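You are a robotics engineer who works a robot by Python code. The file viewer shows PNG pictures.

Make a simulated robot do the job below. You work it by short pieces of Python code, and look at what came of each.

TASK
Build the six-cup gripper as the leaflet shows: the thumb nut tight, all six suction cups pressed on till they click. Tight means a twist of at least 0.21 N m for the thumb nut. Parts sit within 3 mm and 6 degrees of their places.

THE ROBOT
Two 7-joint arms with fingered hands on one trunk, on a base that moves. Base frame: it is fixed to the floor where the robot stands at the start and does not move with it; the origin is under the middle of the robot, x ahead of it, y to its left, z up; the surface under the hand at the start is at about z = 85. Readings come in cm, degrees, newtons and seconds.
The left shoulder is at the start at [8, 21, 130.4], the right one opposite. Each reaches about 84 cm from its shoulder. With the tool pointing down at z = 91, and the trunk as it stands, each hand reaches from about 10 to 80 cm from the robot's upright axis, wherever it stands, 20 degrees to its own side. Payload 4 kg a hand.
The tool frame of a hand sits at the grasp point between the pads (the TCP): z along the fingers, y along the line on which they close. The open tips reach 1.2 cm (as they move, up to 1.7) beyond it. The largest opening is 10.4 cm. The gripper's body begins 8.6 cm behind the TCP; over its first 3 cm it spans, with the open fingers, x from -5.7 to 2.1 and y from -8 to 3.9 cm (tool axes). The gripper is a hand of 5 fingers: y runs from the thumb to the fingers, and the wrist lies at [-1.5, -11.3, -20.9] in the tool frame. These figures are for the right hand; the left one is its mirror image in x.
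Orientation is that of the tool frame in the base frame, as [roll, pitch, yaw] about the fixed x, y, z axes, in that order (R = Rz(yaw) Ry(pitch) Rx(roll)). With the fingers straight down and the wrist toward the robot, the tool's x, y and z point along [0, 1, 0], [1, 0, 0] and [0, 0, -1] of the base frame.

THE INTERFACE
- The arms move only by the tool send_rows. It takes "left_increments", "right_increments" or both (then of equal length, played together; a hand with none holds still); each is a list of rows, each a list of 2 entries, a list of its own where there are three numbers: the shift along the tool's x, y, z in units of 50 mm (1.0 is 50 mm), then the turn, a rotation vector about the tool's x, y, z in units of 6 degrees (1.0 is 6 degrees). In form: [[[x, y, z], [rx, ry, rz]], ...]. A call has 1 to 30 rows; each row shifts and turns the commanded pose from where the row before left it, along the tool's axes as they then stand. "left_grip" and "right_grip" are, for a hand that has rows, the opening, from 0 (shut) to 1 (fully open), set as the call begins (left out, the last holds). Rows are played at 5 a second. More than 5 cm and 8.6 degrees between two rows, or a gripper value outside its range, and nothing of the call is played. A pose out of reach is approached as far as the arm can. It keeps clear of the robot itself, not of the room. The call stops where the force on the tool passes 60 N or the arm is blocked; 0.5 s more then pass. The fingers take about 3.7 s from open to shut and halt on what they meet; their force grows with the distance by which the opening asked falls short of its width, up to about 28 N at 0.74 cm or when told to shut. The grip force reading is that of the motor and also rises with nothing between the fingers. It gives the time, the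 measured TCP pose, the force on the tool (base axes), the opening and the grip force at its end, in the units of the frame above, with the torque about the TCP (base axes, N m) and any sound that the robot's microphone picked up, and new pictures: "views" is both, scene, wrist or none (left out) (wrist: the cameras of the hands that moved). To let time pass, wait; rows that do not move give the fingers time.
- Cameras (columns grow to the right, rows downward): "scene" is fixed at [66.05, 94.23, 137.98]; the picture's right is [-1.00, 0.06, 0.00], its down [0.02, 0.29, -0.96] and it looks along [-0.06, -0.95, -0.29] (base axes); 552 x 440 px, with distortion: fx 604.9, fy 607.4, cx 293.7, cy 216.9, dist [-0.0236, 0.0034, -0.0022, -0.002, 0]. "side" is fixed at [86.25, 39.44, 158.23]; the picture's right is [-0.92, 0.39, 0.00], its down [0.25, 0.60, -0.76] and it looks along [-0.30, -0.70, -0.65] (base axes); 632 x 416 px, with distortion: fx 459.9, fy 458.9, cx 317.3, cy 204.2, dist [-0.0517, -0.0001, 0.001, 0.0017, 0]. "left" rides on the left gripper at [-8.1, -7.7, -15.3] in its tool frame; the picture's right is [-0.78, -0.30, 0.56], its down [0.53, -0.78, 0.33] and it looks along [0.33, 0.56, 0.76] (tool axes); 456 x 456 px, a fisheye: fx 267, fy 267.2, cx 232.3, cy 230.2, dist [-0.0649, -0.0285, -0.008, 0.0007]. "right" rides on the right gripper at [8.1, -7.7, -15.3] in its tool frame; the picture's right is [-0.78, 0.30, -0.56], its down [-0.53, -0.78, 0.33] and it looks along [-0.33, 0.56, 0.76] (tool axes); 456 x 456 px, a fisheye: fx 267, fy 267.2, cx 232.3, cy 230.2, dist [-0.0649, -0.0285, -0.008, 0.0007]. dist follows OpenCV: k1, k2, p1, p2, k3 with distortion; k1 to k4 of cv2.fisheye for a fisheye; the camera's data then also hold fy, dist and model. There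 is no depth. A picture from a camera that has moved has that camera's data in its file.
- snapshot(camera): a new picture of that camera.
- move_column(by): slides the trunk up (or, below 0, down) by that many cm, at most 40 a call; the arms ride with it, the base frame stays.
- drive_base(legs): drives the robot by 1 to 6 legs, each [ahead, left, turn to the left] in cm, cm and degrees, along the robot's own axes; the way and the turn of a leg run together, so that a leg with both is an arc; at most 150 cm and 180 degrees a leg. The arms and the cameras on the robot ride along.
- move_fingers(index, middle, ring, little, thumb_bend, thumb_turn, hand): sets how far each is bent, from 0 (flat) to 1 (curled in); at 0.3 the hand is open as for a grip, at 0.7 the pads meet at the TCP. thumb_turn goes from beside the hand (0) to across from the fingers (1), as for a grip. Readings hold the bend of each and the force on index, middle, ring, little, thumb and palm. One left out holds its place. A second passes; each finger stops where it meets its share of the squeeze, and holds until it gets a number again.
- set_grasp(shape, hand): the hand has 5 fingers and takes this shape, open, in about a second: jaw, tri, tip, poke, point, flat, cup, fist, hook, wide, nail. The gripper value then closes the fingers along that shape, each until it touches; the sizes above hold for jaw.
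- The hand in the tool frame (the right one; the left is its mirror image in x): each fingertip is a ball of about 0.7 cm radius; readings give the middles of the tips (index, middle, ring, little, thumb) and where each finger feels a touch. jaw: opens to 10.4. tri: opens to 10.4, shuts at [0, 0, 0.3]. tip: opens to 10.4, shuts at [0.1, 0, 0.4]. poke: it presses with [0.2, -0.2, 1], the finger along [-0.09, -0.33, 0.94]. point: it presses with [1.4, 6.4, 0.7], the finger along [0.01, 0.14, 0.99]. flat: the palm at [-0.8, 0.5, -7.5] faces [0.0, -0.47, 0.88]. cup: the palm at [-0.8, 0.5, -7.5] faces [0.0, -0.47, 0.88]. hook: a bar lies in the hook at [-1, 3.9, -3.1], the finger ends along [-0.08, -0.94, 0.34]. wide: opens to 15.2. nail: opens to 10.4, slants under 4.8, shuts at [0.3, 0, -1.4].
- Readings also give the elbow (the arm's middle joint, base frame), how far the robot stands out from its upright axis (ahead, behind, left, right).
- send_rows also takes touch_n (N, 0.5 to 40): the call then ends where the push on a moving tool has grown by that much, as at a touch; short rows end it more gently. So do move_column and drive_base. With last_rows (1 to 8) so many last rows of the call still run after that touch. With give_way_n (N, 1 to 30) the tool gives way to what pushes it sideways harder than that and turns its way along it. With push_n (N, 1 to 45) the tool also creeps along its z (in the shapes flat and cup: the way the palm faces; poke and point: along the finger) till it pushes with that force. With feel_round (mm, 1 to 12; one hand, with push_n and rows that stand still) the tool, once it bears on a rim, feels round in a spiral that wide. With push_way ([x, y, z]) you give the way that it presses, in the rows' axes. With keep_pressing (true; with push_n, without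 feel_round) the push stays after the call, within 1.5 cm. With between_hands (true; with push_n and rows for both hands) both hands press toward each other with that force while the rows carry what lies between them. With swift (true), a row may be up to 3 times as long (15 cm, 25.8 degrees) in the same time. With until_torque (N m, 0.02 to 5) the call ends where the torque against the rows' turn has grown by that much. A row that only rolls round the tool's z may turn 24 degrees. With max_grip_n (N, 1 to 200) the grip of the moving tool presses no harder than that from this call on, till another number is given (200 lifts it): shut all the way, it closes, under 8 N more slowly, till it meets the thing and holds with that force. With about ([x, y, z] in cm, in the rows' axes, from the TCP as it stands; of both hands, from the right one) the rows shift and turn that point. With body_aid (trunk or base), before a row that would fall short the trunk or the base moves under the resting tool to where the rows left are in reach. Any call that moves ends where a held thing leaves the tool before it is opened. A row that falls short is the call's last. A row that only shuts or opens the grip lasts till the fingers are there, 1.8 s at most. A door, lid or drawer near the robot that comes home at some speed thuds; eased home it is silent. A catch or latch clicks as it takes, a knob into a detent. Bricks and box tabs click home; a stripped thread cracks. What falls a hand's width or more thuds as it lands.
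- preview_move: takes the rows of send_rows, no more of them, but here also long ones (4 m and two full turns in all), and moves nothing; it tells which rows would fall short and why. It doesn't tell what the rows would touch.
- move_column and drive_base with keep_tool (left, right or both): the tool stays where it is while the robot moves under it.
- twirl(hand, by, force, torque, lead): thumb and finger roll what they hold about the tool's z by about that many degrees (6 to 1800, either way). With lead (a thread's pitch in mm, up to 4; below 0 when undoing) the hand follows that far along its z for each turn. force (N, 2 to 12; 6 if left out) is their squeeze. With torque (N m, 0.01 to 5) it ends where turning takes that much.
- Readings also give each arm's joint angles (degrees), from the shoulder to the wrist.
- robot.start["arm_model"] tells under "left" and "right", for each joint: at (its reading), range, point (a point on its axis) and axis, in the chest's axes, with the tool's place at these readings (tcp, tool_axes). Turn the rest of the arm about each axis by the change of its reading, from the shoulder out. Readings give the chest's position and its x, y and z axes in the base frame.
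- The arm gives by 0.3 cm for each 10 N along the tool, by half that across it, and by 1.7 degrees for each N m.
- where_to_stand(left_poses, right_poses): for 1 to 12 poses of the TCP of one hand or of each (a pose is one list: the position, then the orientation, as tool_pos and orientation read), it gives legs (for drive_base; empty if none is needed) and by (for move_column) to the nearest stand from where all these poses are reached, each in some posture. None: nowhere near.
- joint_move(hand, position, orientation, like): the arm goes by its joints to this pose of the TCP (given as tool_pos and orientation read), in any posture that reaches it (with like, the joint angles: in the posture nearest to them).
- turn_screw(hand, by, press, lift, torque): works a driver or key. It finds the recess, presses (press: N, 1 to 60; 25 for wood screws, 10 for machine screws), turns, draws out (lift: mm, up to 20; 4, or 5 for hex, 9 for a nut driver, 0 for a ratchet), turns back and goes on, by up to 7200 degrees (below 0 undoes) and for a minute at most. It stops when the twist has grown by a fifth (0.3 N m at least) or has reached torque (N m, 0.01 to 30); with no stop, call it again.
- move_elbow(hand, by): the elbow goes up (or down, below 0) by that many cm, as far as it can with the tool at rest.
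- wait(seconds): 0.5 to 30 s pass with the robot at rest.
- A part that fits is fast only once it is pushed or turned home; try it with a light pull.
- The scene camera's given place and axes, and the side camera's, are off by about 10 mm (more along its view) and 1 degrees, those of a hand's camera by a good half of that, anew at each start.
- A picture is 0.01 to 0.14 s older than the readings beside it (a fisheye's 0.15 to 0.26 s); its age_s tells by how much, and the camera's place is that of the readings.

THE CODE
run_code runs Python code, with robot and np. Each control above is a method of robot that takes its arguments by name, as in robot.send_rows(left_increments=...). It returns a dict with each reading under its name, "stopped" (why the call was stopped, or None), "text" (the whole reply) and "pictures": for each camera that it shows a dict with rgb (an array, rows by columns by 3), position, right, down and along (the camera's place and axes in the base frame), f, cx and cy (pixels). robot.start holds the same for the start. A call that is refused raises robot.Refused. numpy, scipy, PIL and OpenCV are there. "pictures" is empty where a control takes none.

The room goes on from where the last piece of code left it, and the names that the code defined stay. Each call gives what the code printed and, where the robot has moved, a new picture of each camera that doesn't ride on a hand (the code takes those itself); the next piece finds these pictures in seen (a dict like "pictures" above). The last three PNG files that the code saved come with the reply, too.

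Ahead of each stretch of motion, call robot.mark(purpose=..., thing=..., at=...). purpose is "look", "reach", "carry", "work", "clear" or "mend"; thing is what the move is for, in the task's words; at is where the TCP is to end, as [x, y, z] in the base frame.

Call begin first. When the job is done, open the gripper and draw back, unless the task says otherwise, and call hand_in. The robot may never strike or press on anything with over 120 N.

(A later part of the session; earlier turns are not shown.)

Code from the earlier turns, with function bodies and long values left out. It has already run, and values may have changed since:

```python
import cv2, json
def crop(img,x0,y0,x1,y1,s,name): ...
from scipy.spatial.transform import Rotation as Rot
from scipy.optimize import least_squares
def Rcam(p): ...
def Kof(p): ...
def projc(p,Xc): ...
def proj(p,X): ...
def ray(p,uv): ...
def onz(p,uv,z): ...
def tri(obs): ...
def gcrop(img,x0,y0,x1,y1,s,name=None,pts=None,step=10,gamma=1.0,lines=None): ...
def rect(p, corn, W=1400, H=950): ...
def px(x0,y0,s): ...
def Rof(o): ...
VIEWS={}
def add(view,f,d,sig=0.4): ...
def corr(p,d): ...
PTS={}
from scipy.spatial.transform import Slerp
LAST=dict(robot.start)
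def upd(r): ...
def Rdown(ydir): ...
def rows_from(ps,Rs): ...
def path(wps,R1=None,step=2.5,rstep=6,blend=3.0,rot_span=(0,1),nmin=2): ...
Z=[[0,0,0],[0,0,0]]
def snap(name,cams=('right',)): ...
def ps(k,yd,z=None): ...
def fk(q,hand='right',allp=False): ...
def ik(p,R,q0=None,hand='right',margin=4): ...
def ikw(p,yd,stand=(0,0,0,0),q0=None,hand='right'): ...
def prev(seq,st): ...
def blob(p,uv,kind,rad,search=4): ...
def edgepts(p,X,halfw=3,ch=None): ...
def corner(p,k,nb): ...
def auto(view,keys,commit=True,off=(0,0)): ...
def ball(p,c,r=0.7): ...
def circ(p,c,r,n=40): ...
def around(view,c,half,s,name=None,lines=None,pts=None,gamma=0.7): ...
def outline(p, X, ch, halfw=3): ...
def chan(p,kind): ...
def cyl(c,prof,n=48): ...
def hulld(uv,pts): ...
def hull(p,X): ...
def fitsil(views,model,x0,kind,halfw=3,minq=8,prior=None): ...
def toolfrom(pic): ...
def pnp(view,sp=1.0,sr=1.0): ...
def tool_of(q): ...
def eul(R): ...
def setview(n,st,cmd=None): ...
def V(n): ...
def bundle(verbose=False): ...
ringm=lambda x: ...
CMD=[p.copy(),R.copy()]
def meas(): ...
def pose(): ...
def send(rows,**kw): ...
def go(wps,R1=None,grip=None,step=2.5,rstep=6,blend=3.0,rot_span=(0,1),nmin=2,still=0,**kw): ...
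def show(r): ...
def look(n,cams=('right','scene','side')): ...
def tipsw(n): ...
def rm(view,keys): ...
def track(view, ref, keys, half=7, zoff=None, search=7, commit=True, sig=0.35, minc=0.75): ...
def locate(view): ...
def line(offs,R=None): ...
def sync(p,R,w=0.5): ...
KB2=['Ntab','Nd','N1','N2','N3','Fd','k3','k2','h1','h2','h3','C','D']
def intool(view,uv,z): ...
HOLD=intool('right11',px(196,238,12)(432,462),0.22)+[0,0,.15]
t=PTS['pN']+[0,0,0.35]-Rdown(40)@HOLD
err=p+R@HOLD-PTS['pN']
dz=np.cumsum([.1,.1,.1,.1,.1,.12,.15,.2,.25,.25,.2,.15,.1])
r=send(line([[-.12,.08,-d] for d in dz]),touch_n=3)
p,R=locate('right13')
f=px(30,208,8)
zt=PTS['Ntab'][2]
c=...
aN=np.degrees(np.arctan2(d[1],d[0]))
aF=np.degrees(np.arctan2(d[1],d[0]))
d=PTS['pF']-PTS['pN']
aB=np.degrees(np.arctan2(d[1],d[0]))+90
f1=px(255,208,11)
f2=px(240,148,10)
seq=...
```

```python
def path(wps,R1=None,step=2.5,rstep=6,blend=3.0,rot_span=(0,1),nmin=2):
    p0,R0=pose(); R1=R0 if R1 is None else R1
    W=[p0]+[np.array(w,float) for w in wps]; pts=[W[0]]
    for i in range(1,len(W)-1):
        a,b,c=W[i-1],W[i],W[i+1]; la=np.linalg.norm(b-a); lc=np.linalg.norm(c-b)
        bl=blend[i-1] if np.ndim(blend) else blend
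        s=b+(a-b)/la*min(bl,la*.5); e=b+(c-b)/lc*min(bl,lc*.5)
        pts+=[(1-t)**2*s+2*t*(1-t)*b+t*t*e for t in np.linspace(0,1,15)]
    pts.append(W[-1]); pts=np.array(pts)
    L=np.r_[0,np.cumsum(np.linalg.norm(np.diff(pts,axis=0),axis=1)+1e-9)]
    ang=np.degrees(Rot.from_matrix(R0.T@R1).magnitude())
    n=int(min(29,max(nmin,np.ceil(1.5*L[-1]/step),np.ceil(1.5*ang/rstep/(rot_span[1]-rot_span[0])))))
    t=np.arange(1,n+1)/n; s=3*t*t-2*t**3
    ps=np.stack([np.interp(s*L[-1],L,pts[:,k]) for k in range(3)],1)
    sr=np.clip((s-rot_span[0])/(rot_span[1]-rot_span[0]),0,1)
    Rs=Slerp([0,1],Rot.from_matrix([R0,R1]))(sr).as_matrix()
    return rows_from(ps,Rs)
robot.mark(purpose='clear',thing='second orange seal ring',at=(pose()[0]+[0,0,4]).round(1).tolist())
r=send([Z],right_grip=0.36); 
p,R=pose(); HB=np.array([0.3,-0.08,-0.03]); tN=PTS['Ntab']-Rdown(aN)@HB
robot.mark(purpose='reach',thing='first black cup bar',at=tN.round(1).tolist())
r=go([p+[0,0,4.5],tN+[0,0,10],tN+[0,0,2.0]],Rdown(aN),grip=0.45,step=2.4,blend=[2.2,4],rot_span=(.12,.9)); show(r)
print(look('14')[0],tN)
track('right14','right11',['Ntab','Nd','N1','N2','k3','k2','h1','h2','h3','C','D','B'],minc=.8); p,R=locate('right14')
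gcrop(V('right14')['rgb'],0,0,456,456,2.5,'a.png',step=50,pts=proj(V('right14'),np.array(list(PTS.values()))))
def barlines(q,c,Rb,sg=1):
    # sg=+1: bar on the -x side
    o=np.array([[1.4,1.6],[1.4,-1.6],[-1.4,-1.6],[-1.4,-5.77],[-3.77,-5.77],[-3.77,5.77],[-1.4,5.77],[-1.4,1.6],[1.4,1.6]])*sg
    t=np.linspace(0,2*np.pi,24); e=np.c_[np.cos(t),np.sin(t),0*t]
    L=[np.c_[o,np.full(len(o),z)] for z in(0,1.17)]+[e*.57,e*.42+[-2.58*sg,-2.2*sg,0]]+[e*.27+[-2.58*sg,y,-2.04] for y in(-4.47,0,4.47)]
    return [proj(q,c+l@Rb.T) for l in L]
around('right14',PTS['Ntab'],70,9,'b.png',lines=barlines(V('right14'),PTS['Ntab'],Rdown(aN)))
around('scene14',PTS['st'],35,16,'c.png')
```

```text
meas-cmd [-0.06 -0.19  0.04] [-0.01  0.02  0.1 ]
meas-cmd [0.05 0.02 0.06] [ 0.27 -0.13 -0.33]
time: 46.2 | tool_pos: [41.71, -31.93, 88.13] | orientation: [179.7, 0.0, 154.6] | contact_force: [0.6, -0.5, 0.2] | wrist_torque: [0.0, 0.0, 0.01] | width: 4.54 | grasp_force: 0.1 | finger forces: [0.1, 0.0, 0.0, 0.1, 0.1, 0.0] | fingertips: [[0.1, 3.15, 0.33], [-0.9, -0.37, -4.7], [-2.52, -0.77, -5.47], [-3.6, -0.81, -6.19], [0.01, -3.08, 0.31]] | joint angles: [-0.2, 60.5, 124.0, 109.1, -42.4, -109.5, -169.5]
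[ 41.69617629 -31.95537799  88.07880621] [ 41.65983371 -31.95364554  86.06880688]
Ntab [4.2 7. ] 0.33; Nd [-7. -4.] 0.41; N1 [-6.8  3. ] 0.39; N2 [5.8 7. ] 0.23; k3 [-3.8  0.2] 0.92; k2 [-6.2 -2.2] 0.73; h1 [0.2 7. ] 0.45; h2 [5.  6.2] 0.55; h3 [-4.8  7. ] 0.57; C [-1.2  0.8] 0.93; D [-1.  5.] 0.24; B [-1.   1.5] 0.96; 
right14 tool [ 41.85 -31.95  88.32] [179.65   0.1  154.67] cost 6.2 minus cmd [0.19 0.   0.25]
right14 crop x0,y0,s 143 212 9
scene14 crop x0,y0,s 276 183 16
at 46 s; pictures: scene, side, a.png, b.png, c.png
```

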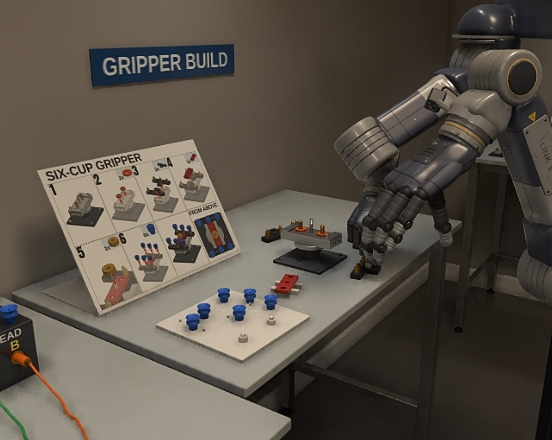

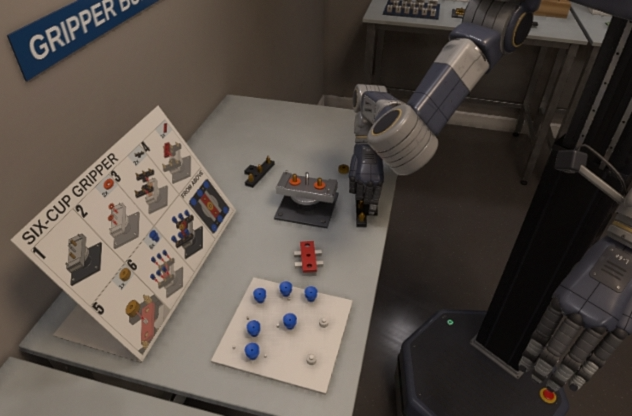

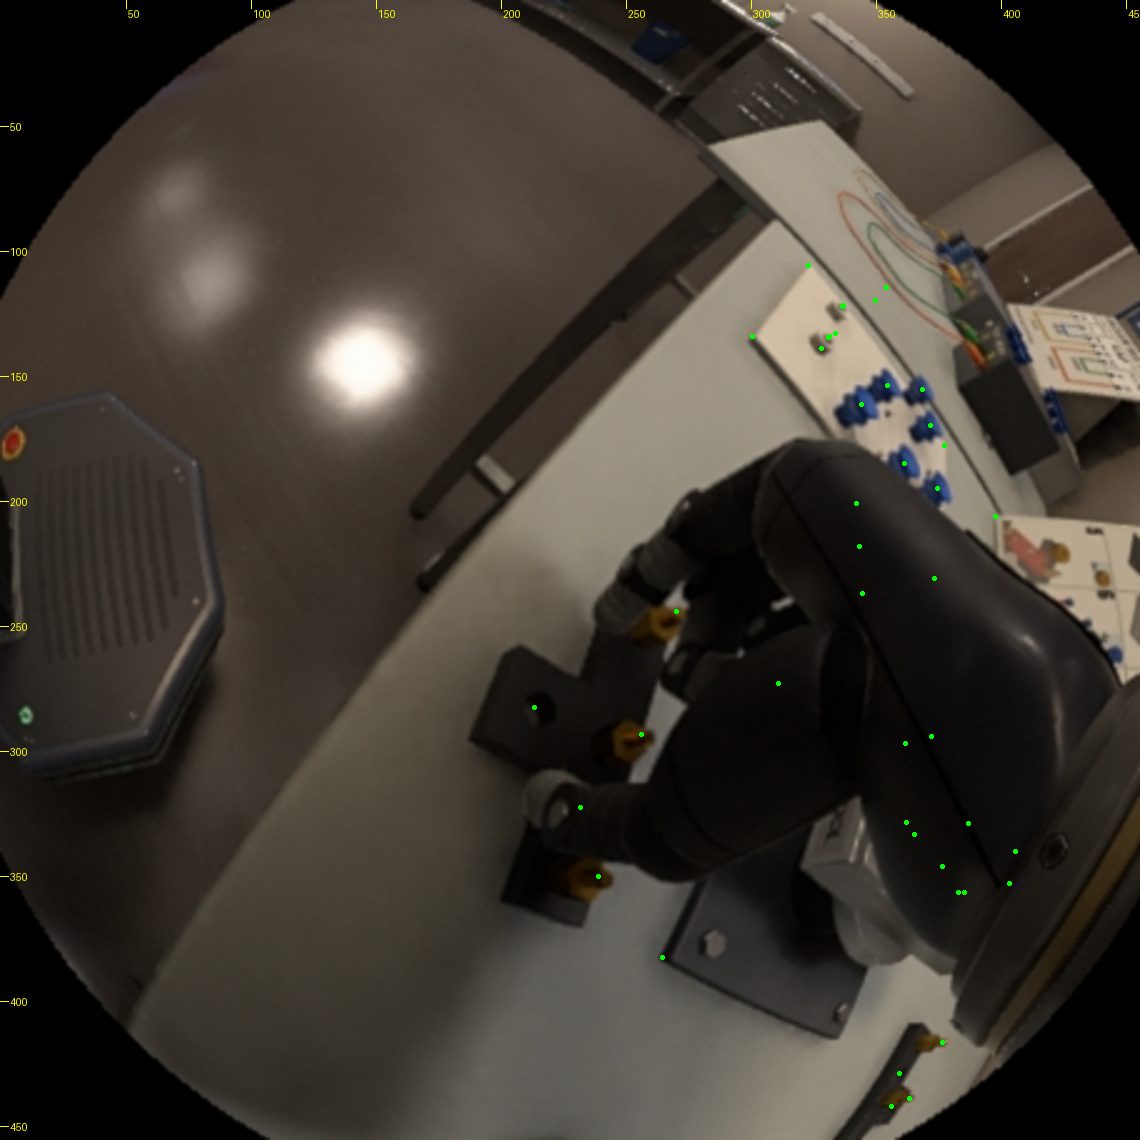

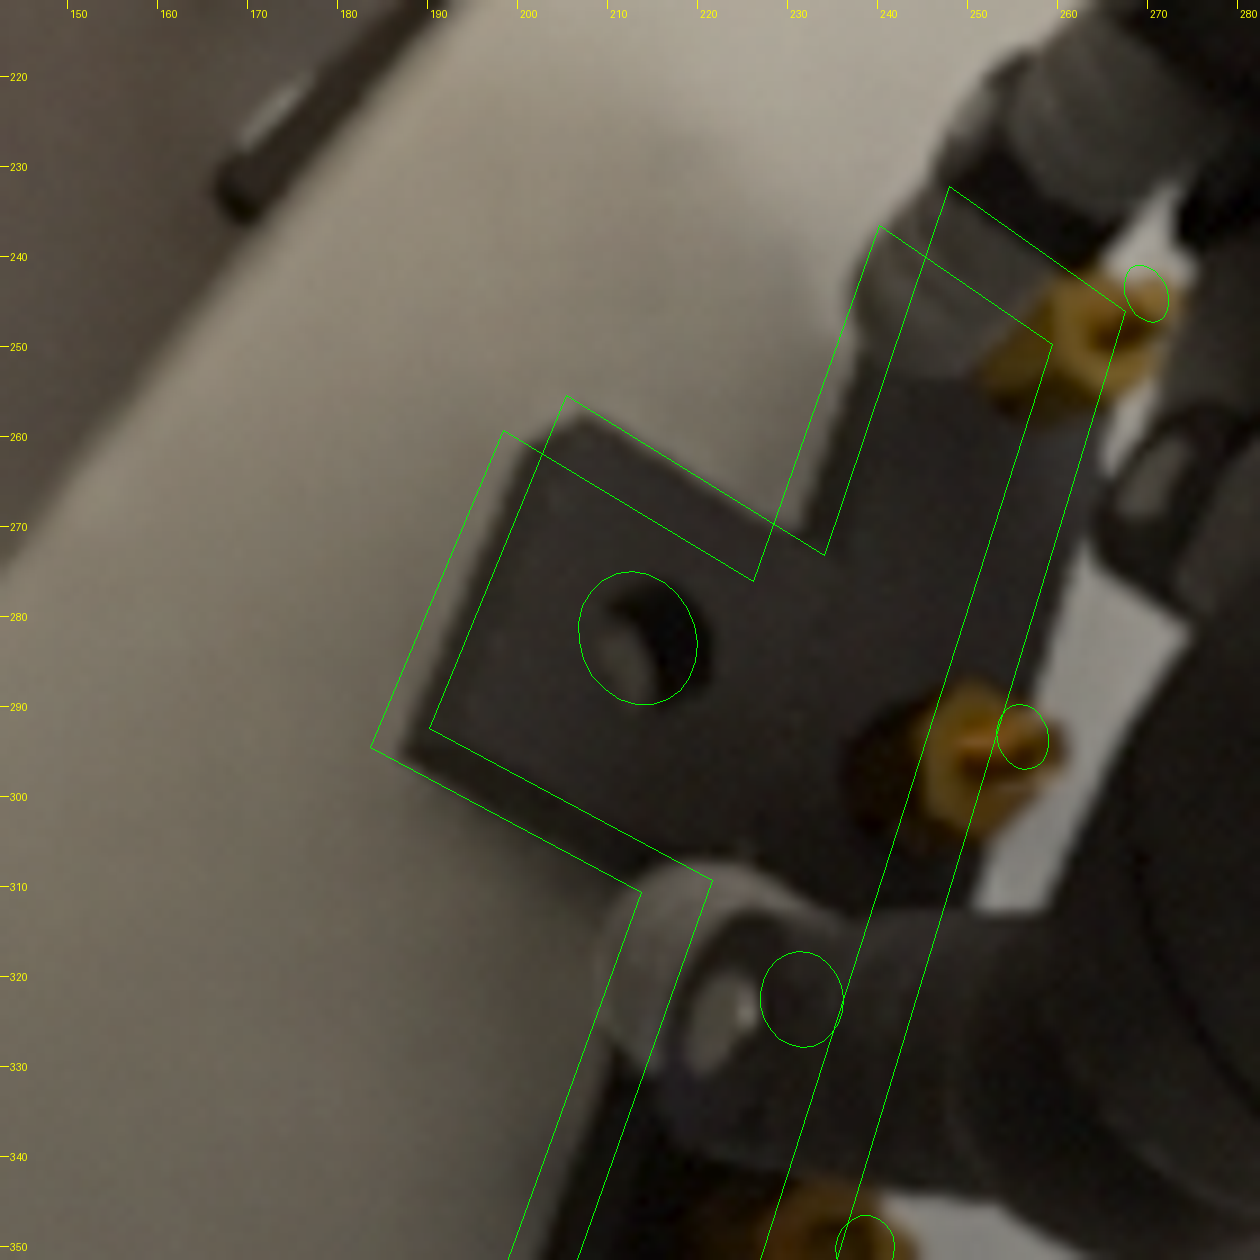

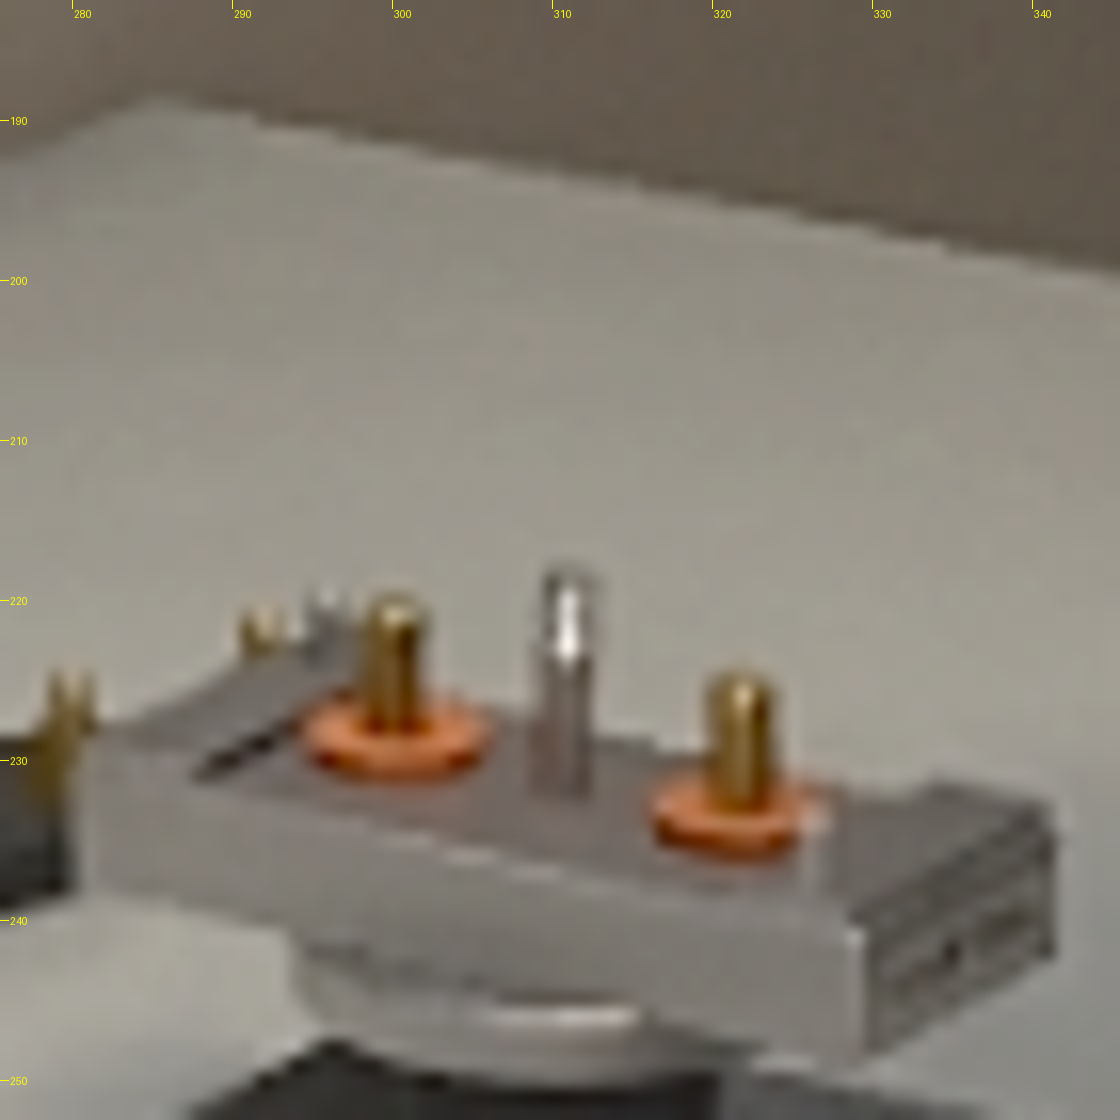

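```python
RN=Rdown(aN)
PTS['Nc1']=PTS['Ntab']+RN@[1.38,1.58,0]; PTS['Nc2b']=PTS['Ntab']+RN@[1.38,-1.58,1.15]
rm('right14',['k3']); add('right14',px(143,212,9),dict(Ntab=(657,647),N2=(1040,750),Nc1=(583,414),Nc2b=(398,762)),0.5)
p,R=locate('right14'); print('hole in tool',(R.T@(PTS['Ntab']-p)).round(2))
print({k:v for k,v in LAST.items() if 'elbow' in k or 'allow' in k or 'trunk' in k or 'chest p' in k})
seq=[(tN,aN),(tN+[0,0,5],aN),(tN+[0,0,11.5],60),(PTS['pF']+[0,0,3.6],53.5),(PTS['pF']+[0,0,-1],53.5),(PTS['pF']+[0,0,3.6],53.5),(PTS['Ftab']+[0,0,11],43),(PTS['Ftab'],43),(PTS['Ftab']+[0,0,11.5],43),(PTS['pN']+[0,0,3.6],53.5)]
rr=robot.preview_move(right_increments=rows_from([s[0] for s in seq],[Rdown(s[1]) for s in seq])); print({k:v for k,v in rr.items() if k!='pictures'})
STAND=(7.9,-8.86,19.5,0.1)
def sim(seq,q):
    p0,R0=pose(); y0=eul(R0)[2]-90
    Rb=Rot.from_euler('z',STAND[2],degrees=True).as_matrix(); c=np.array([STAND[0]+.3,STAND[1],130.25+STAND[3]])
    for p1,y1 in seq:
        for t in np.linspace(0,1,8)[1:]:
            q,e=ik(Rb.T@(p0+(p1-p0)*t-c),Rb.T@Rdown(y0+(y1-y0)*t),q,margin=1)
        p0,y0=p1,y1; print(np.round(p1,1),round(y1),q.round(0),round(e,1),'elbow',(Rb@fk(q,allp=True)[2][3][0]+c).round(0))
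sim(seq,LAST['right_joint angles'])
around('right14',PTS['Ntab'],70,9,'b.png',lines=barlines(V('right14'),PTS['Ntab'],Rdown(aN)),gamma=.5)
```

```text
right14 tool [ 41.72 -31.84  88.24] [179.55   0.05 154.49] cost 6.2 minus cmd [0.06 0.12 0.17]
hole in tool [ 0.31 -0.23  2.14]
{'left_elbow': [23.95, 17.91, 105.37], 'right_elbow': [46.73, -15.44, 116.6], 'trunk travel left (down, up)': [-67.9, 16.1], 'chest position': [8.09, -8.68, 130.46], "right joints allow a turn about the tool's z of": [50.0, -10.0]}
{'stopped': None, 'text': 'every row is in reach\nright fingertips at the last pose, as now bent (base frame): [[54.5, -35.1, 97.5], [53.1, -38.5, 102.6], [54.2, -39.7, 103.4], [55.1, -40.4, 104.1], [50.8, -40.1, 97.6]]', 'every row is in reach': '', 'right fingertips at the last pose, as now bent (base frame)': [[54.5, -35.1, 97.5], [53.1, -38.5, 102.6], [54.2, -39.7, 103.4], [55.1, -40.4, 104.1], [50.8, -40.1, 97.6]]}
[ 41.7 -32.   86.1] 65 [  -1.   59.  126.  106.  -41. -106. -169.] 0.0 elbow [ 47. -15. 116.]
[ 41.7 -32.   91.1] 65 [  -1.   63.  120.  114.  -46. -113. -169.] 0.0 elbow [ 47. -15. 118.]
[ 41.7 -32.   97.6] 60 [   2.   76.  115.  123.  -59. -114. -171.] 0.1 elbow [ 50. -16. 124.]
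[ 57.5 -41.1  97.8] 54 [  16.   83.  107.   88.  -60. -102. -141.] 0.0 elbow [ 52. -22. 127.]
[ 57.5 -41.1  93.2] 54 [  17.   78.  111.   84.  -56.  -98. -142.] 0.0 elbow [ 52. -23. 125.]
[ 57.5 -41.1  97.8] 54 [  16.   83.  107.   88.  -60. -102. -141.] 0.0 elbow [ 52. -22. 127.]
[ 63.5 -58.2  97.1] 43 [  49.   81.  103.   42.  -60.  -92. -119.] 0.0 elbow [ 49. -39. 126.]
[ 63.5 -58.2  86.1] 43 [  58.   69.  104.   23.  -58.  -79. -118.] 0.0 elbow [ 46. -42. 120.]
[ 63.5 -58.2  97.6] 43 [  49.   81.  103.   43.  -60.  -93. -119.] 0.0 elbow [ 49. -39. 126.]
[ 52.7 -37.6  97.8] 54 [   9.   82.  109.  102.  -59. -105. -148.] 0.0 elbow [ 51. -19. 127.]
right14 crop x0,y0,s 145 214 9
at 46 s; pictures: scene, side, b.png
```

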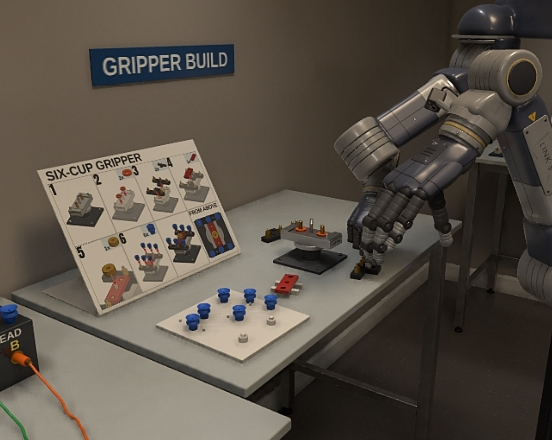

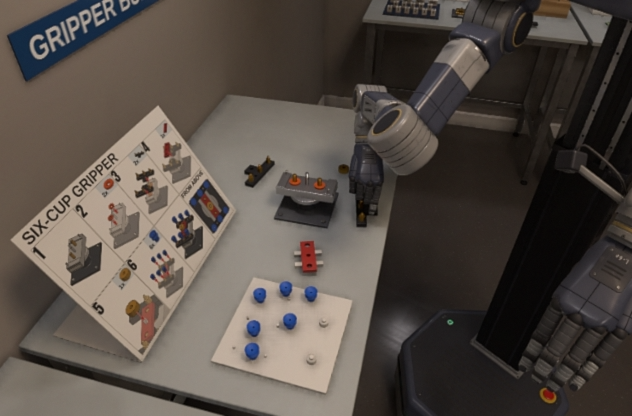

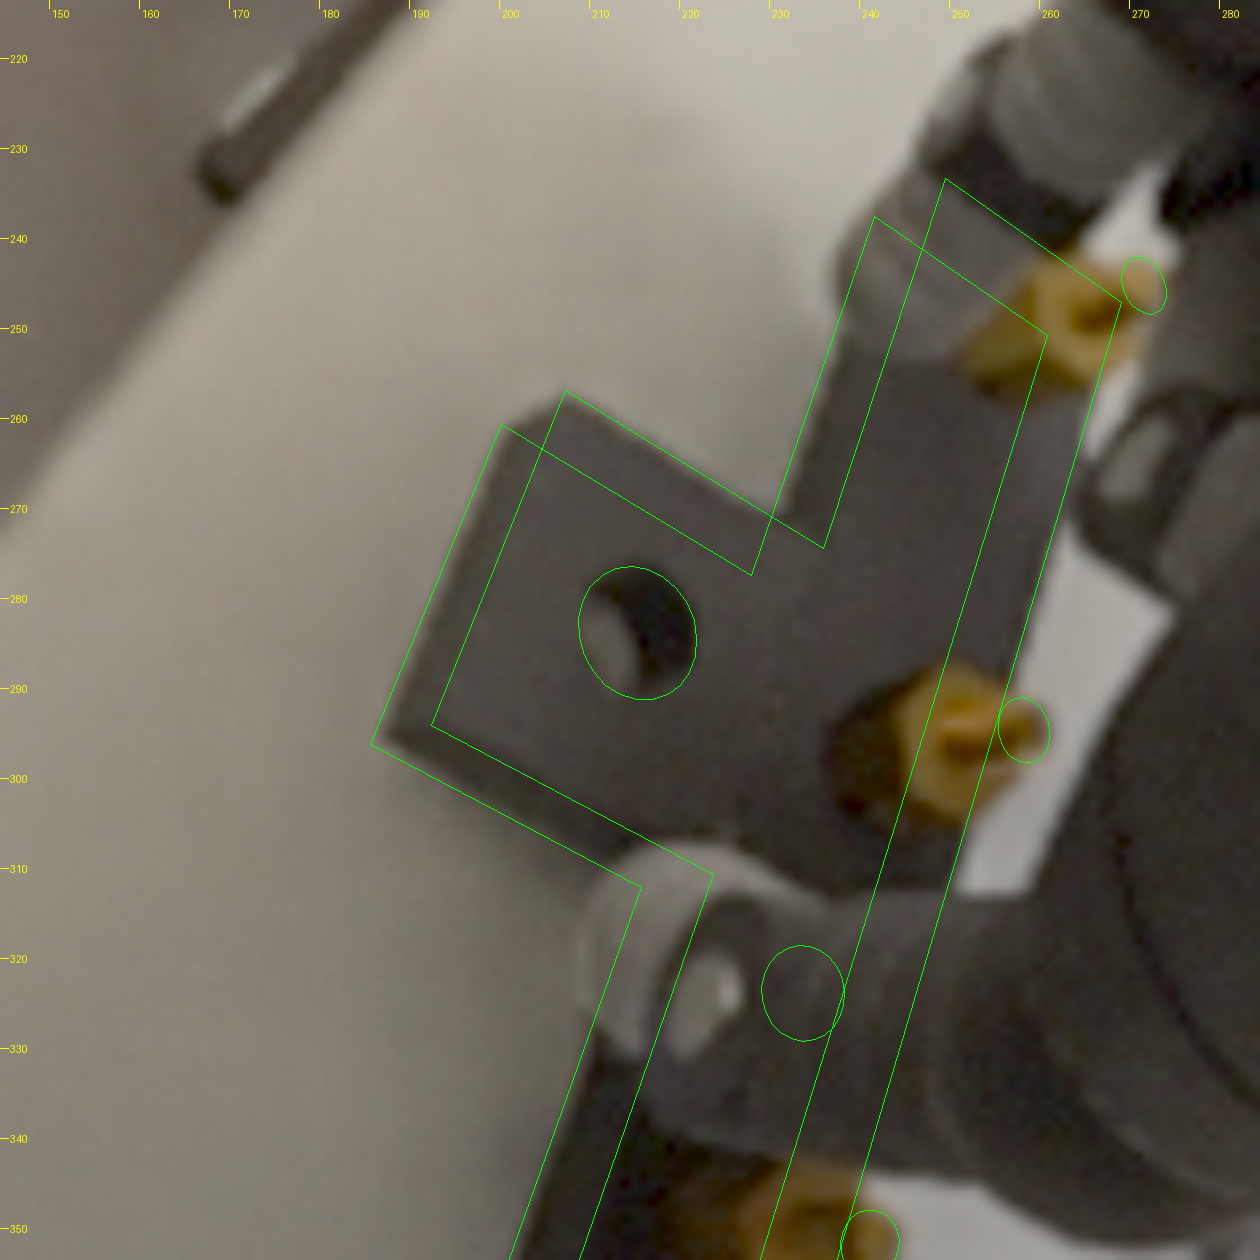

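```python
CMD[0]=CMD[0]+[.04,.08,.1]
r=go([tN+[0,0,.05]],Rdown(aN),step=0.55,touch_n=3); show(r)
if not r['stopped']:
    r=send([Z],right_grip=0,max_grip_n=20); show(r)
print(look('15')[0])
track('right15','right14',['Ntab','N2','Nc1','C','B'],minc=.8); p,R=locate('right15')
print('hole in tool',(R.T@(PTS['Ntab']-p)).round(2))
around('right15',p,75,8,'b.png',lines=barlines(V('right15'),PTS['Ntab'],Rdown(aN)),gamma=.5)
```

```text
meas-cmd [0.02 0.   0.  ] [ 0.36 -0.17 -0.33]
time: 47.8 | tool_pos: [41.68, -31.95, 86.12] | orientation: [179.6, 0.0, 154.6] | contact_force: [-0.5, 0.4, 1.2] | wrist_torque: [0.07, 0.05, 0.02] | width: 4.54 | grasp_force: 0.1 | finger forces: [1.2, 0.0, 0.0, 0.1, 0.1, 0.0] | fingertips: [[0.1, 3.15, 0.33], [-0.9, -0.37, -4.7], [-2.52, -0.77, -5.47], [-3.6, -0.81, -6.19], [0.01, -3.08, 0.31]] | touch: [[0.33, 3.34, 1.2], -, -, -, -] | joint angles: [0.0, 58.7, 125.7, 106.2, -40.5, -107.3, -169.3]
meas-cmd [ 0.06 -0.03  0.02] [ 0.27 -0.13 -0.43]
time: 49.5 | tool_pos: [41.72, -31.98, 86.14] | orientation: [179.7, 0.0, 154.5] | contact_force: [0.5, -0.3, 2.1] | mean force: [0.11, 0.37, 1.7] | wrist_torque: [0.05, -0.03, -0.02] | width: 2.56 | grasp_force: 19.9 | finger forces: [18.8, 0.1, 0.1, 0.0, 18.2, 0.0] | fingertips: [[0.72, 1.75, 0.42], [-0.9, -0.35, -5.32], [-2.5, -0.79, -6.05], [-3.63, -0.75, -6.61], [-0.15, -2.33, 0.32]] | touch: [[0.71, 1.31, 0.54], -, -, -, [-0.08, -1.78, 0.33]] | joint angles: [0.0, 58.8, 125.6, 106.2, -40.5, -107.3, -169.3]
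[ 41.70566373 -31.99644575  86.13970508]
Ntab [-0.8  4.5] 0.88; N2 [ 0.2 -7. ] 0.16; Nc1 [-0.8  3. ] 1.0; C [-0.2  0.2] 0.99; B [-0.5  0.5] 0.99; 
right15 tool [ 41.79 -31.75  86.13] [179.63  -0.01 154.38] cost 7.6 minus cmd [0.13 0.21 0.01]
hole in tool [ 0.33 -0.33  0.03]
right15 crop x0,y0,s 161 203 8
at 49 s; pictures: scene, side, b.png
```

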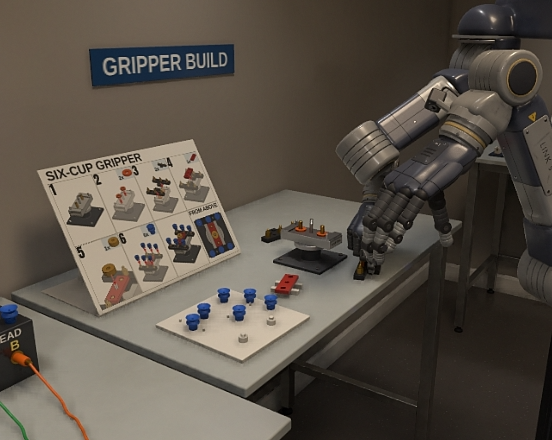

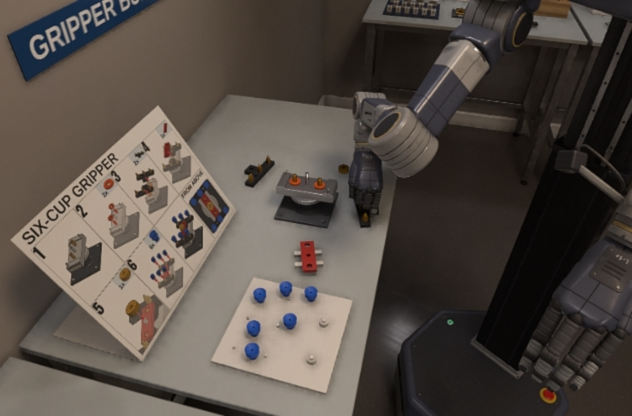

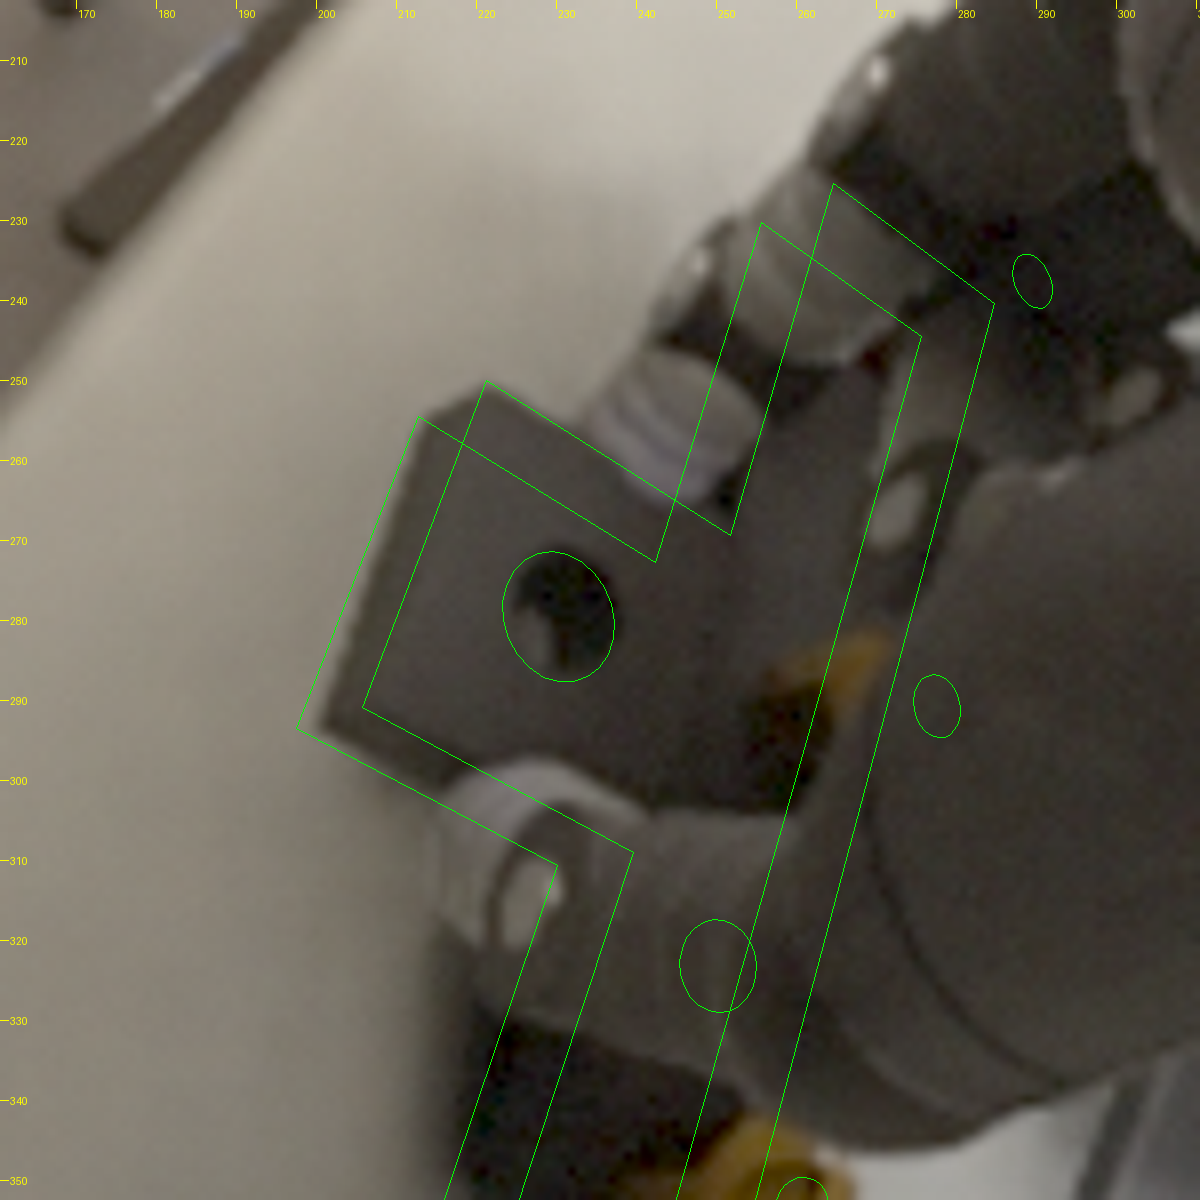

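```python
robot.mark(purpose='carry',thing='first black cup bar',at=[57.7,-41.3,93.5])
r=go([pose()[0]+[0,0,2.0]],step=0.8,max_grip_n=14,still=2); show(r)
print(look('16')[0])
track('right16','right14',['C','B','k3'],minc=.8,commit=False); p,R=tool_of(V('right16'))
around('right16',p+[0,-1,0],95,7,'b.png',gamma=.5)
around('side16',p,30,16,'a.png',gamma=.5)
around('scene16',p,30,16,'c.png',gamma=.5)
```

```text
meas-cmd [ 0.03 -0.2   0.04] [ 0.27 -0.13 -0.33]
time: 51.0 | tool_pos: [41.69, -32.15, 88.16] | orientation: [179.7, 0.0, 154.6] | contact_force: [-0.1, 0.0, -0.7] | mean force: [-0.42, 0.37, -1.32] | wrist_torque: [-0.01, 0.04, 0.0] | width: 2.44 | grasp_force: 13.8 | finger forces: [13.3, 0.1, 0.0, 0.0, 13.4, 0.1] | fingertips: [[0.05, 1.74, 0.35], [-0.83, -0.18, -5.98], [-2.52, -0.47, -6.49], [-3.69, -0.64, -7.2], [0.16, -2.28, 0.31]] | touch: [[0.06, 1.42, 0.36], -, -, -, [0.04, -1.77, 0.26]] | joint angles: [0.1, 60.7, 123.5, 109.4, -42.8, -109.9, -169.7]
[ 41.63106083 -32.10514351  88.14412878]
C [-0.5  0. ] 0.99; B [-0.5  0. ] 0.99; k3 [0.  1.5] 1.0; 
right16 crop x0,y0,s 142 197 7
side16 crop x0,y0,s 341 171 16
scene16 crop x0,y0,s 342 228 16
at 51 s; pictures: scene, side, b.png, a.png, c.png
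```

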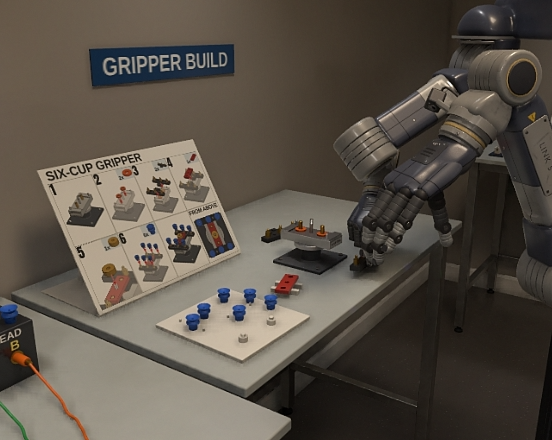

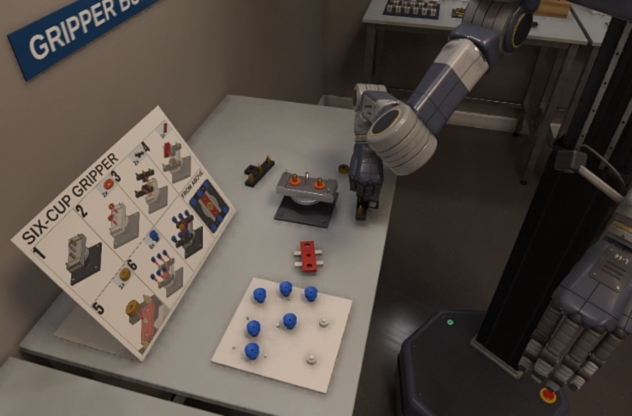

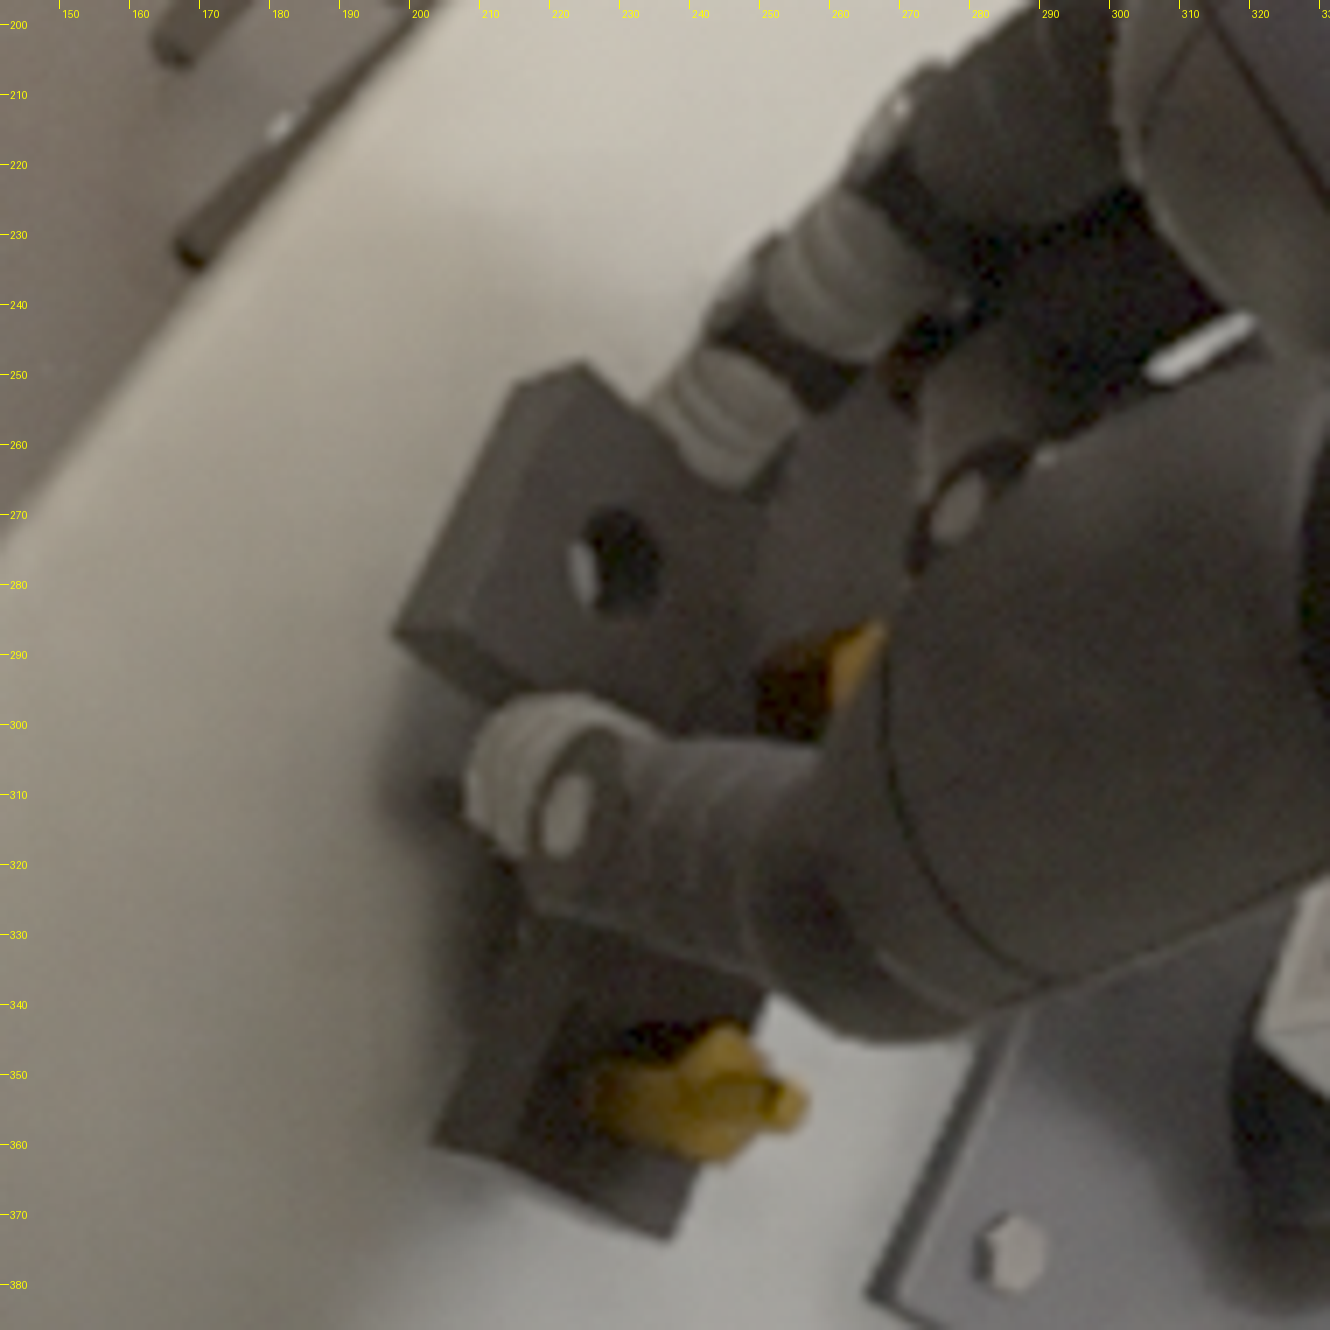

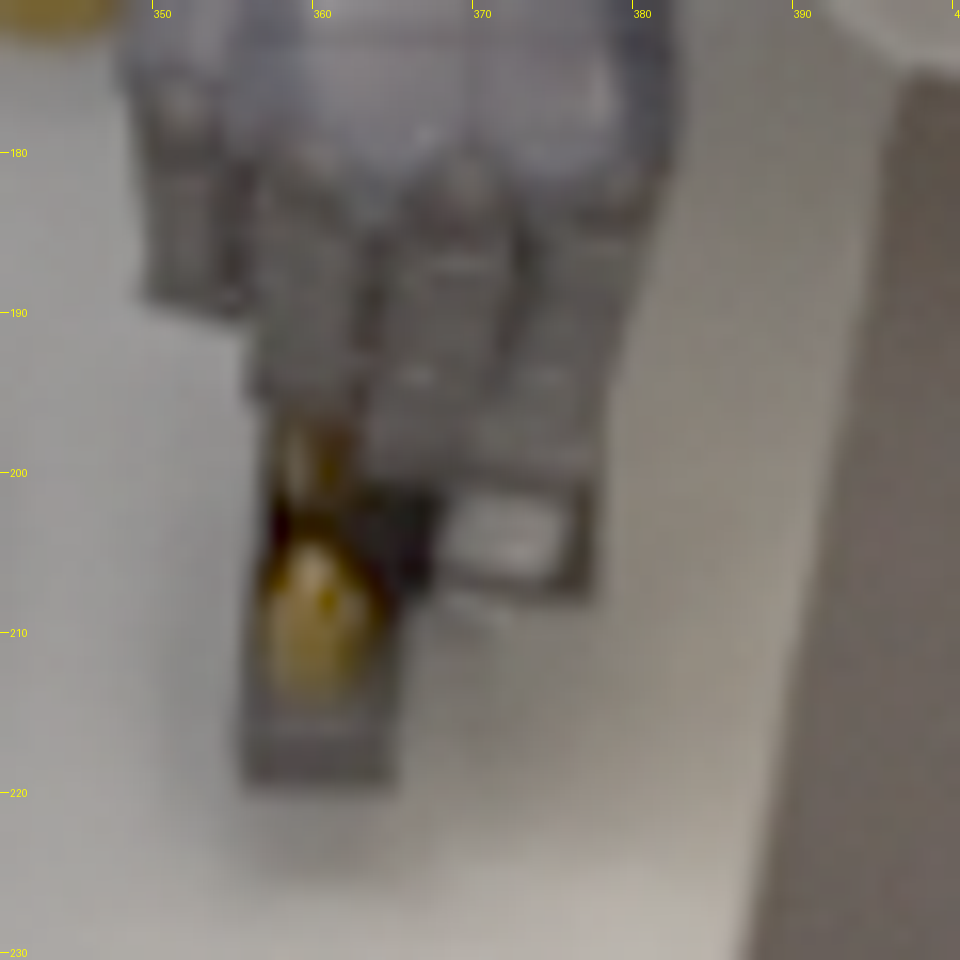

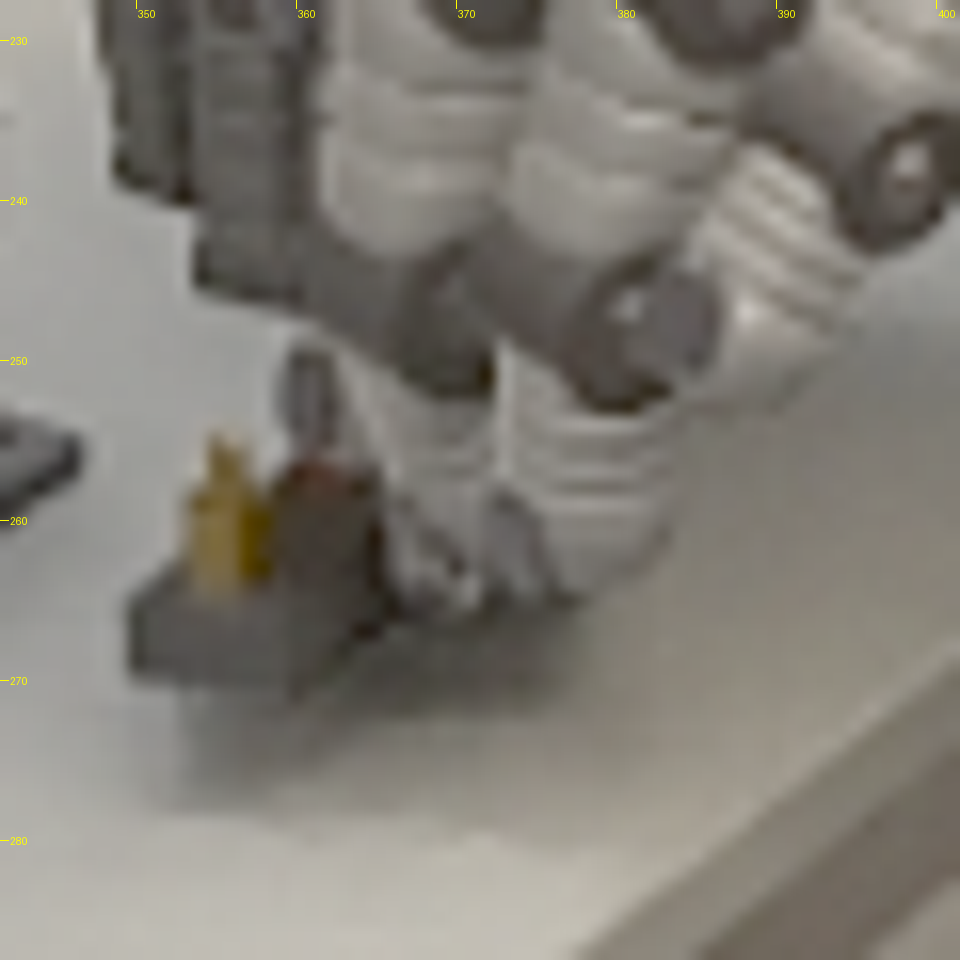

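```python
def fitpose(n,obs,x0):
    # obs: (camera, local point, pixel); returns place and rotation vector (deg) in the tool frame
    p,R=tool_of(V('right'+n))
    def res(x):
        Ro=Rot.from_rotvec(np.radians(x[3:])).as_matrix()
        return np.concatenate([(proj(V(c+n),p+R@(x[:3]+Ro@np.array(l,float)))[0]-uv)*(1 if c=='right' else .8) for c,l,uv in obs])
    s=least_squares(res,x0,loss='soft_l1',f_scale=.7); sd=np.sqrt(np.diag(np.linalg.inv(s.jac.T@s.jac)))*.5
    print('pose in tool',s.x.round(2),'sd',sd.round(2),'res',s.fun.round(1)); return s.x
f=px(142,197,7);g=px(342,228,16);h=px(341,171,16)
ob=[('right',l,f(*u)) for l,u in [((1.38,1.58,0),(582,358)),((1.38,1.58,1.15),(515,383)),((1.38,-1.58,1.15),(389,634)),((1.38,-1.58,0),(462,633)),((0,0,0),(615,563)),((-2.58,-4.46,-2.04),(788,1107)),((-1.4,-5.75,1.15),(428,1142)),((-3.75,-5.75,0),(672,1244))]]
xb=fitpose('16',ob,np.zeros(6))
ob+=[('scene',l,g(*u)) for l,u in [((-2.58,4.47,-2.04),(223,437)),((-3.75,5.77,1.15),(133,683)),((-3.75,5.77,0),(128,605)),((-1.4,5.77,1.15),(295,695))]]
ob+=[('side',l,h(*u)) for l,u in [((-2.58,4.47,-2.04),(312,558)),((-3.75,5.77,1.15),(242,792)),((-1.4,5.77,1.15),(395,790))]]
xb=fitpose('16',ob,np.zeros(6))
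```

```text
pose in tool [ 0.39 -0.22  0.01 -0.33  7.81  3.99] sd [0.04 0.03 0.07 0.78 1.25 0.59] res [ 0.4  0.1 -0.1 -0.3 -0.4  0.6 -0.9 -0.7  1.   0.9  0.2 -0.1 -0.   0.1
 -0.1 -0.5]
pose in tool [ 0.39 -0.23 -0.   -0.36  7.63  4.04] sd [0.03 0.02 0.04 0.56 0.74 0.44] res [ 0.4  0.1 -0.1 -0.3 -0.4  0.6 -0.9 -0.7  1.   0.9  0.2 -0.1 -0.   0.2
 -0.1 -0.4  0.2  0.  -0.  -0.  -0.1 -0.  -0.2 -0.1 -0.   0.3 -0.1  0.
  0.4  0. ]
at 51 s; pictures: none, as the robot has not moved
```

```python
r=upd(robot.wait(seconds=1.0)); show(r)
look('17')
def shift(a,b,uv,half=9,search=8):
    A=np.asarray(VIEWS[a][1]['rgb']).astype(np.float32);B=np.asarray(VIEWS[b][1]['rgb']).astype(np.float32);U=4
    def pt(I,h):
        g=np.arange(-h*U,h*U+1)/U; gu,gv=np.meshgrid(uv[0]+g,uv[1]+g); return cv2.remap(I,gu.astype(np.float32),gv.astype(np.float32),cv2.INTER_CUBIC)
    _,mx,_,loc=cv2.minMaxLoc(cv2.matchTemplate(pt(B,half+search),pt(A,half),cv2.TM_CCOEFF_NORMED)); return np.array(loc)/U-search,round(mx,2)
for c,l,uv in ob[:8]: print(l,shift('right16','right17',uv))
```

```text
time: 52.0 | tool_pos: [41.68, -32.15, 88.14] | orientation: [179.7, 0.0, 154.6] | contact_force: [0.0, -0.4, -0.8] | mean force: [0.11, -0.14, -1.52] | wrist_torque: [0.03, 0.04, 0.02] | width: 2.39 | grasp_force: 13.8 | finger forces: [13.2, 0.0, 0.0, 0.0, 13.2, 0.0] | fingertips: [[0.05, 1.74, 0.35], [-0.83, -0.18, -5.98], [-2.53, -0.43, -6.51], [-3.69, -0.64, -7.2], [0.15, -2.28, 0.29]] | touch: [[0.0, 1.33, 0.39], -, -, -, [0.16, -1.74, 0.33]] | joint angles: [0.0, 60.6, 123.5, 109.4, -42.8, -109.9, -169.6]
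(1.38, 1.58, 0) (array([0. , 0.5]), 1.0)
(1.38, 1.58, 1.15) (array([0.5 , 0.25]), 1.0)
(1.38, -1.58, 1.15) (array([1.5 , 1.25]), 0.99)
(1.38, -1.58, 0) (array([1.5 , 1.25]), 0.98)
(0, 0, 0) (array([1.25, 1.  ]), 0.95)
(-2.58, -4.46, -2.04) (array([ 4.75, -0.75]), 0.95)
(-1.4, -5.75, 1.15) (array([4.5 , 0.75]), 0.96)
(-3.75, -5.75, 0) (array([ 5.5 , -0.75]), 1.0)
at 52 s; pictures: scene, side
```

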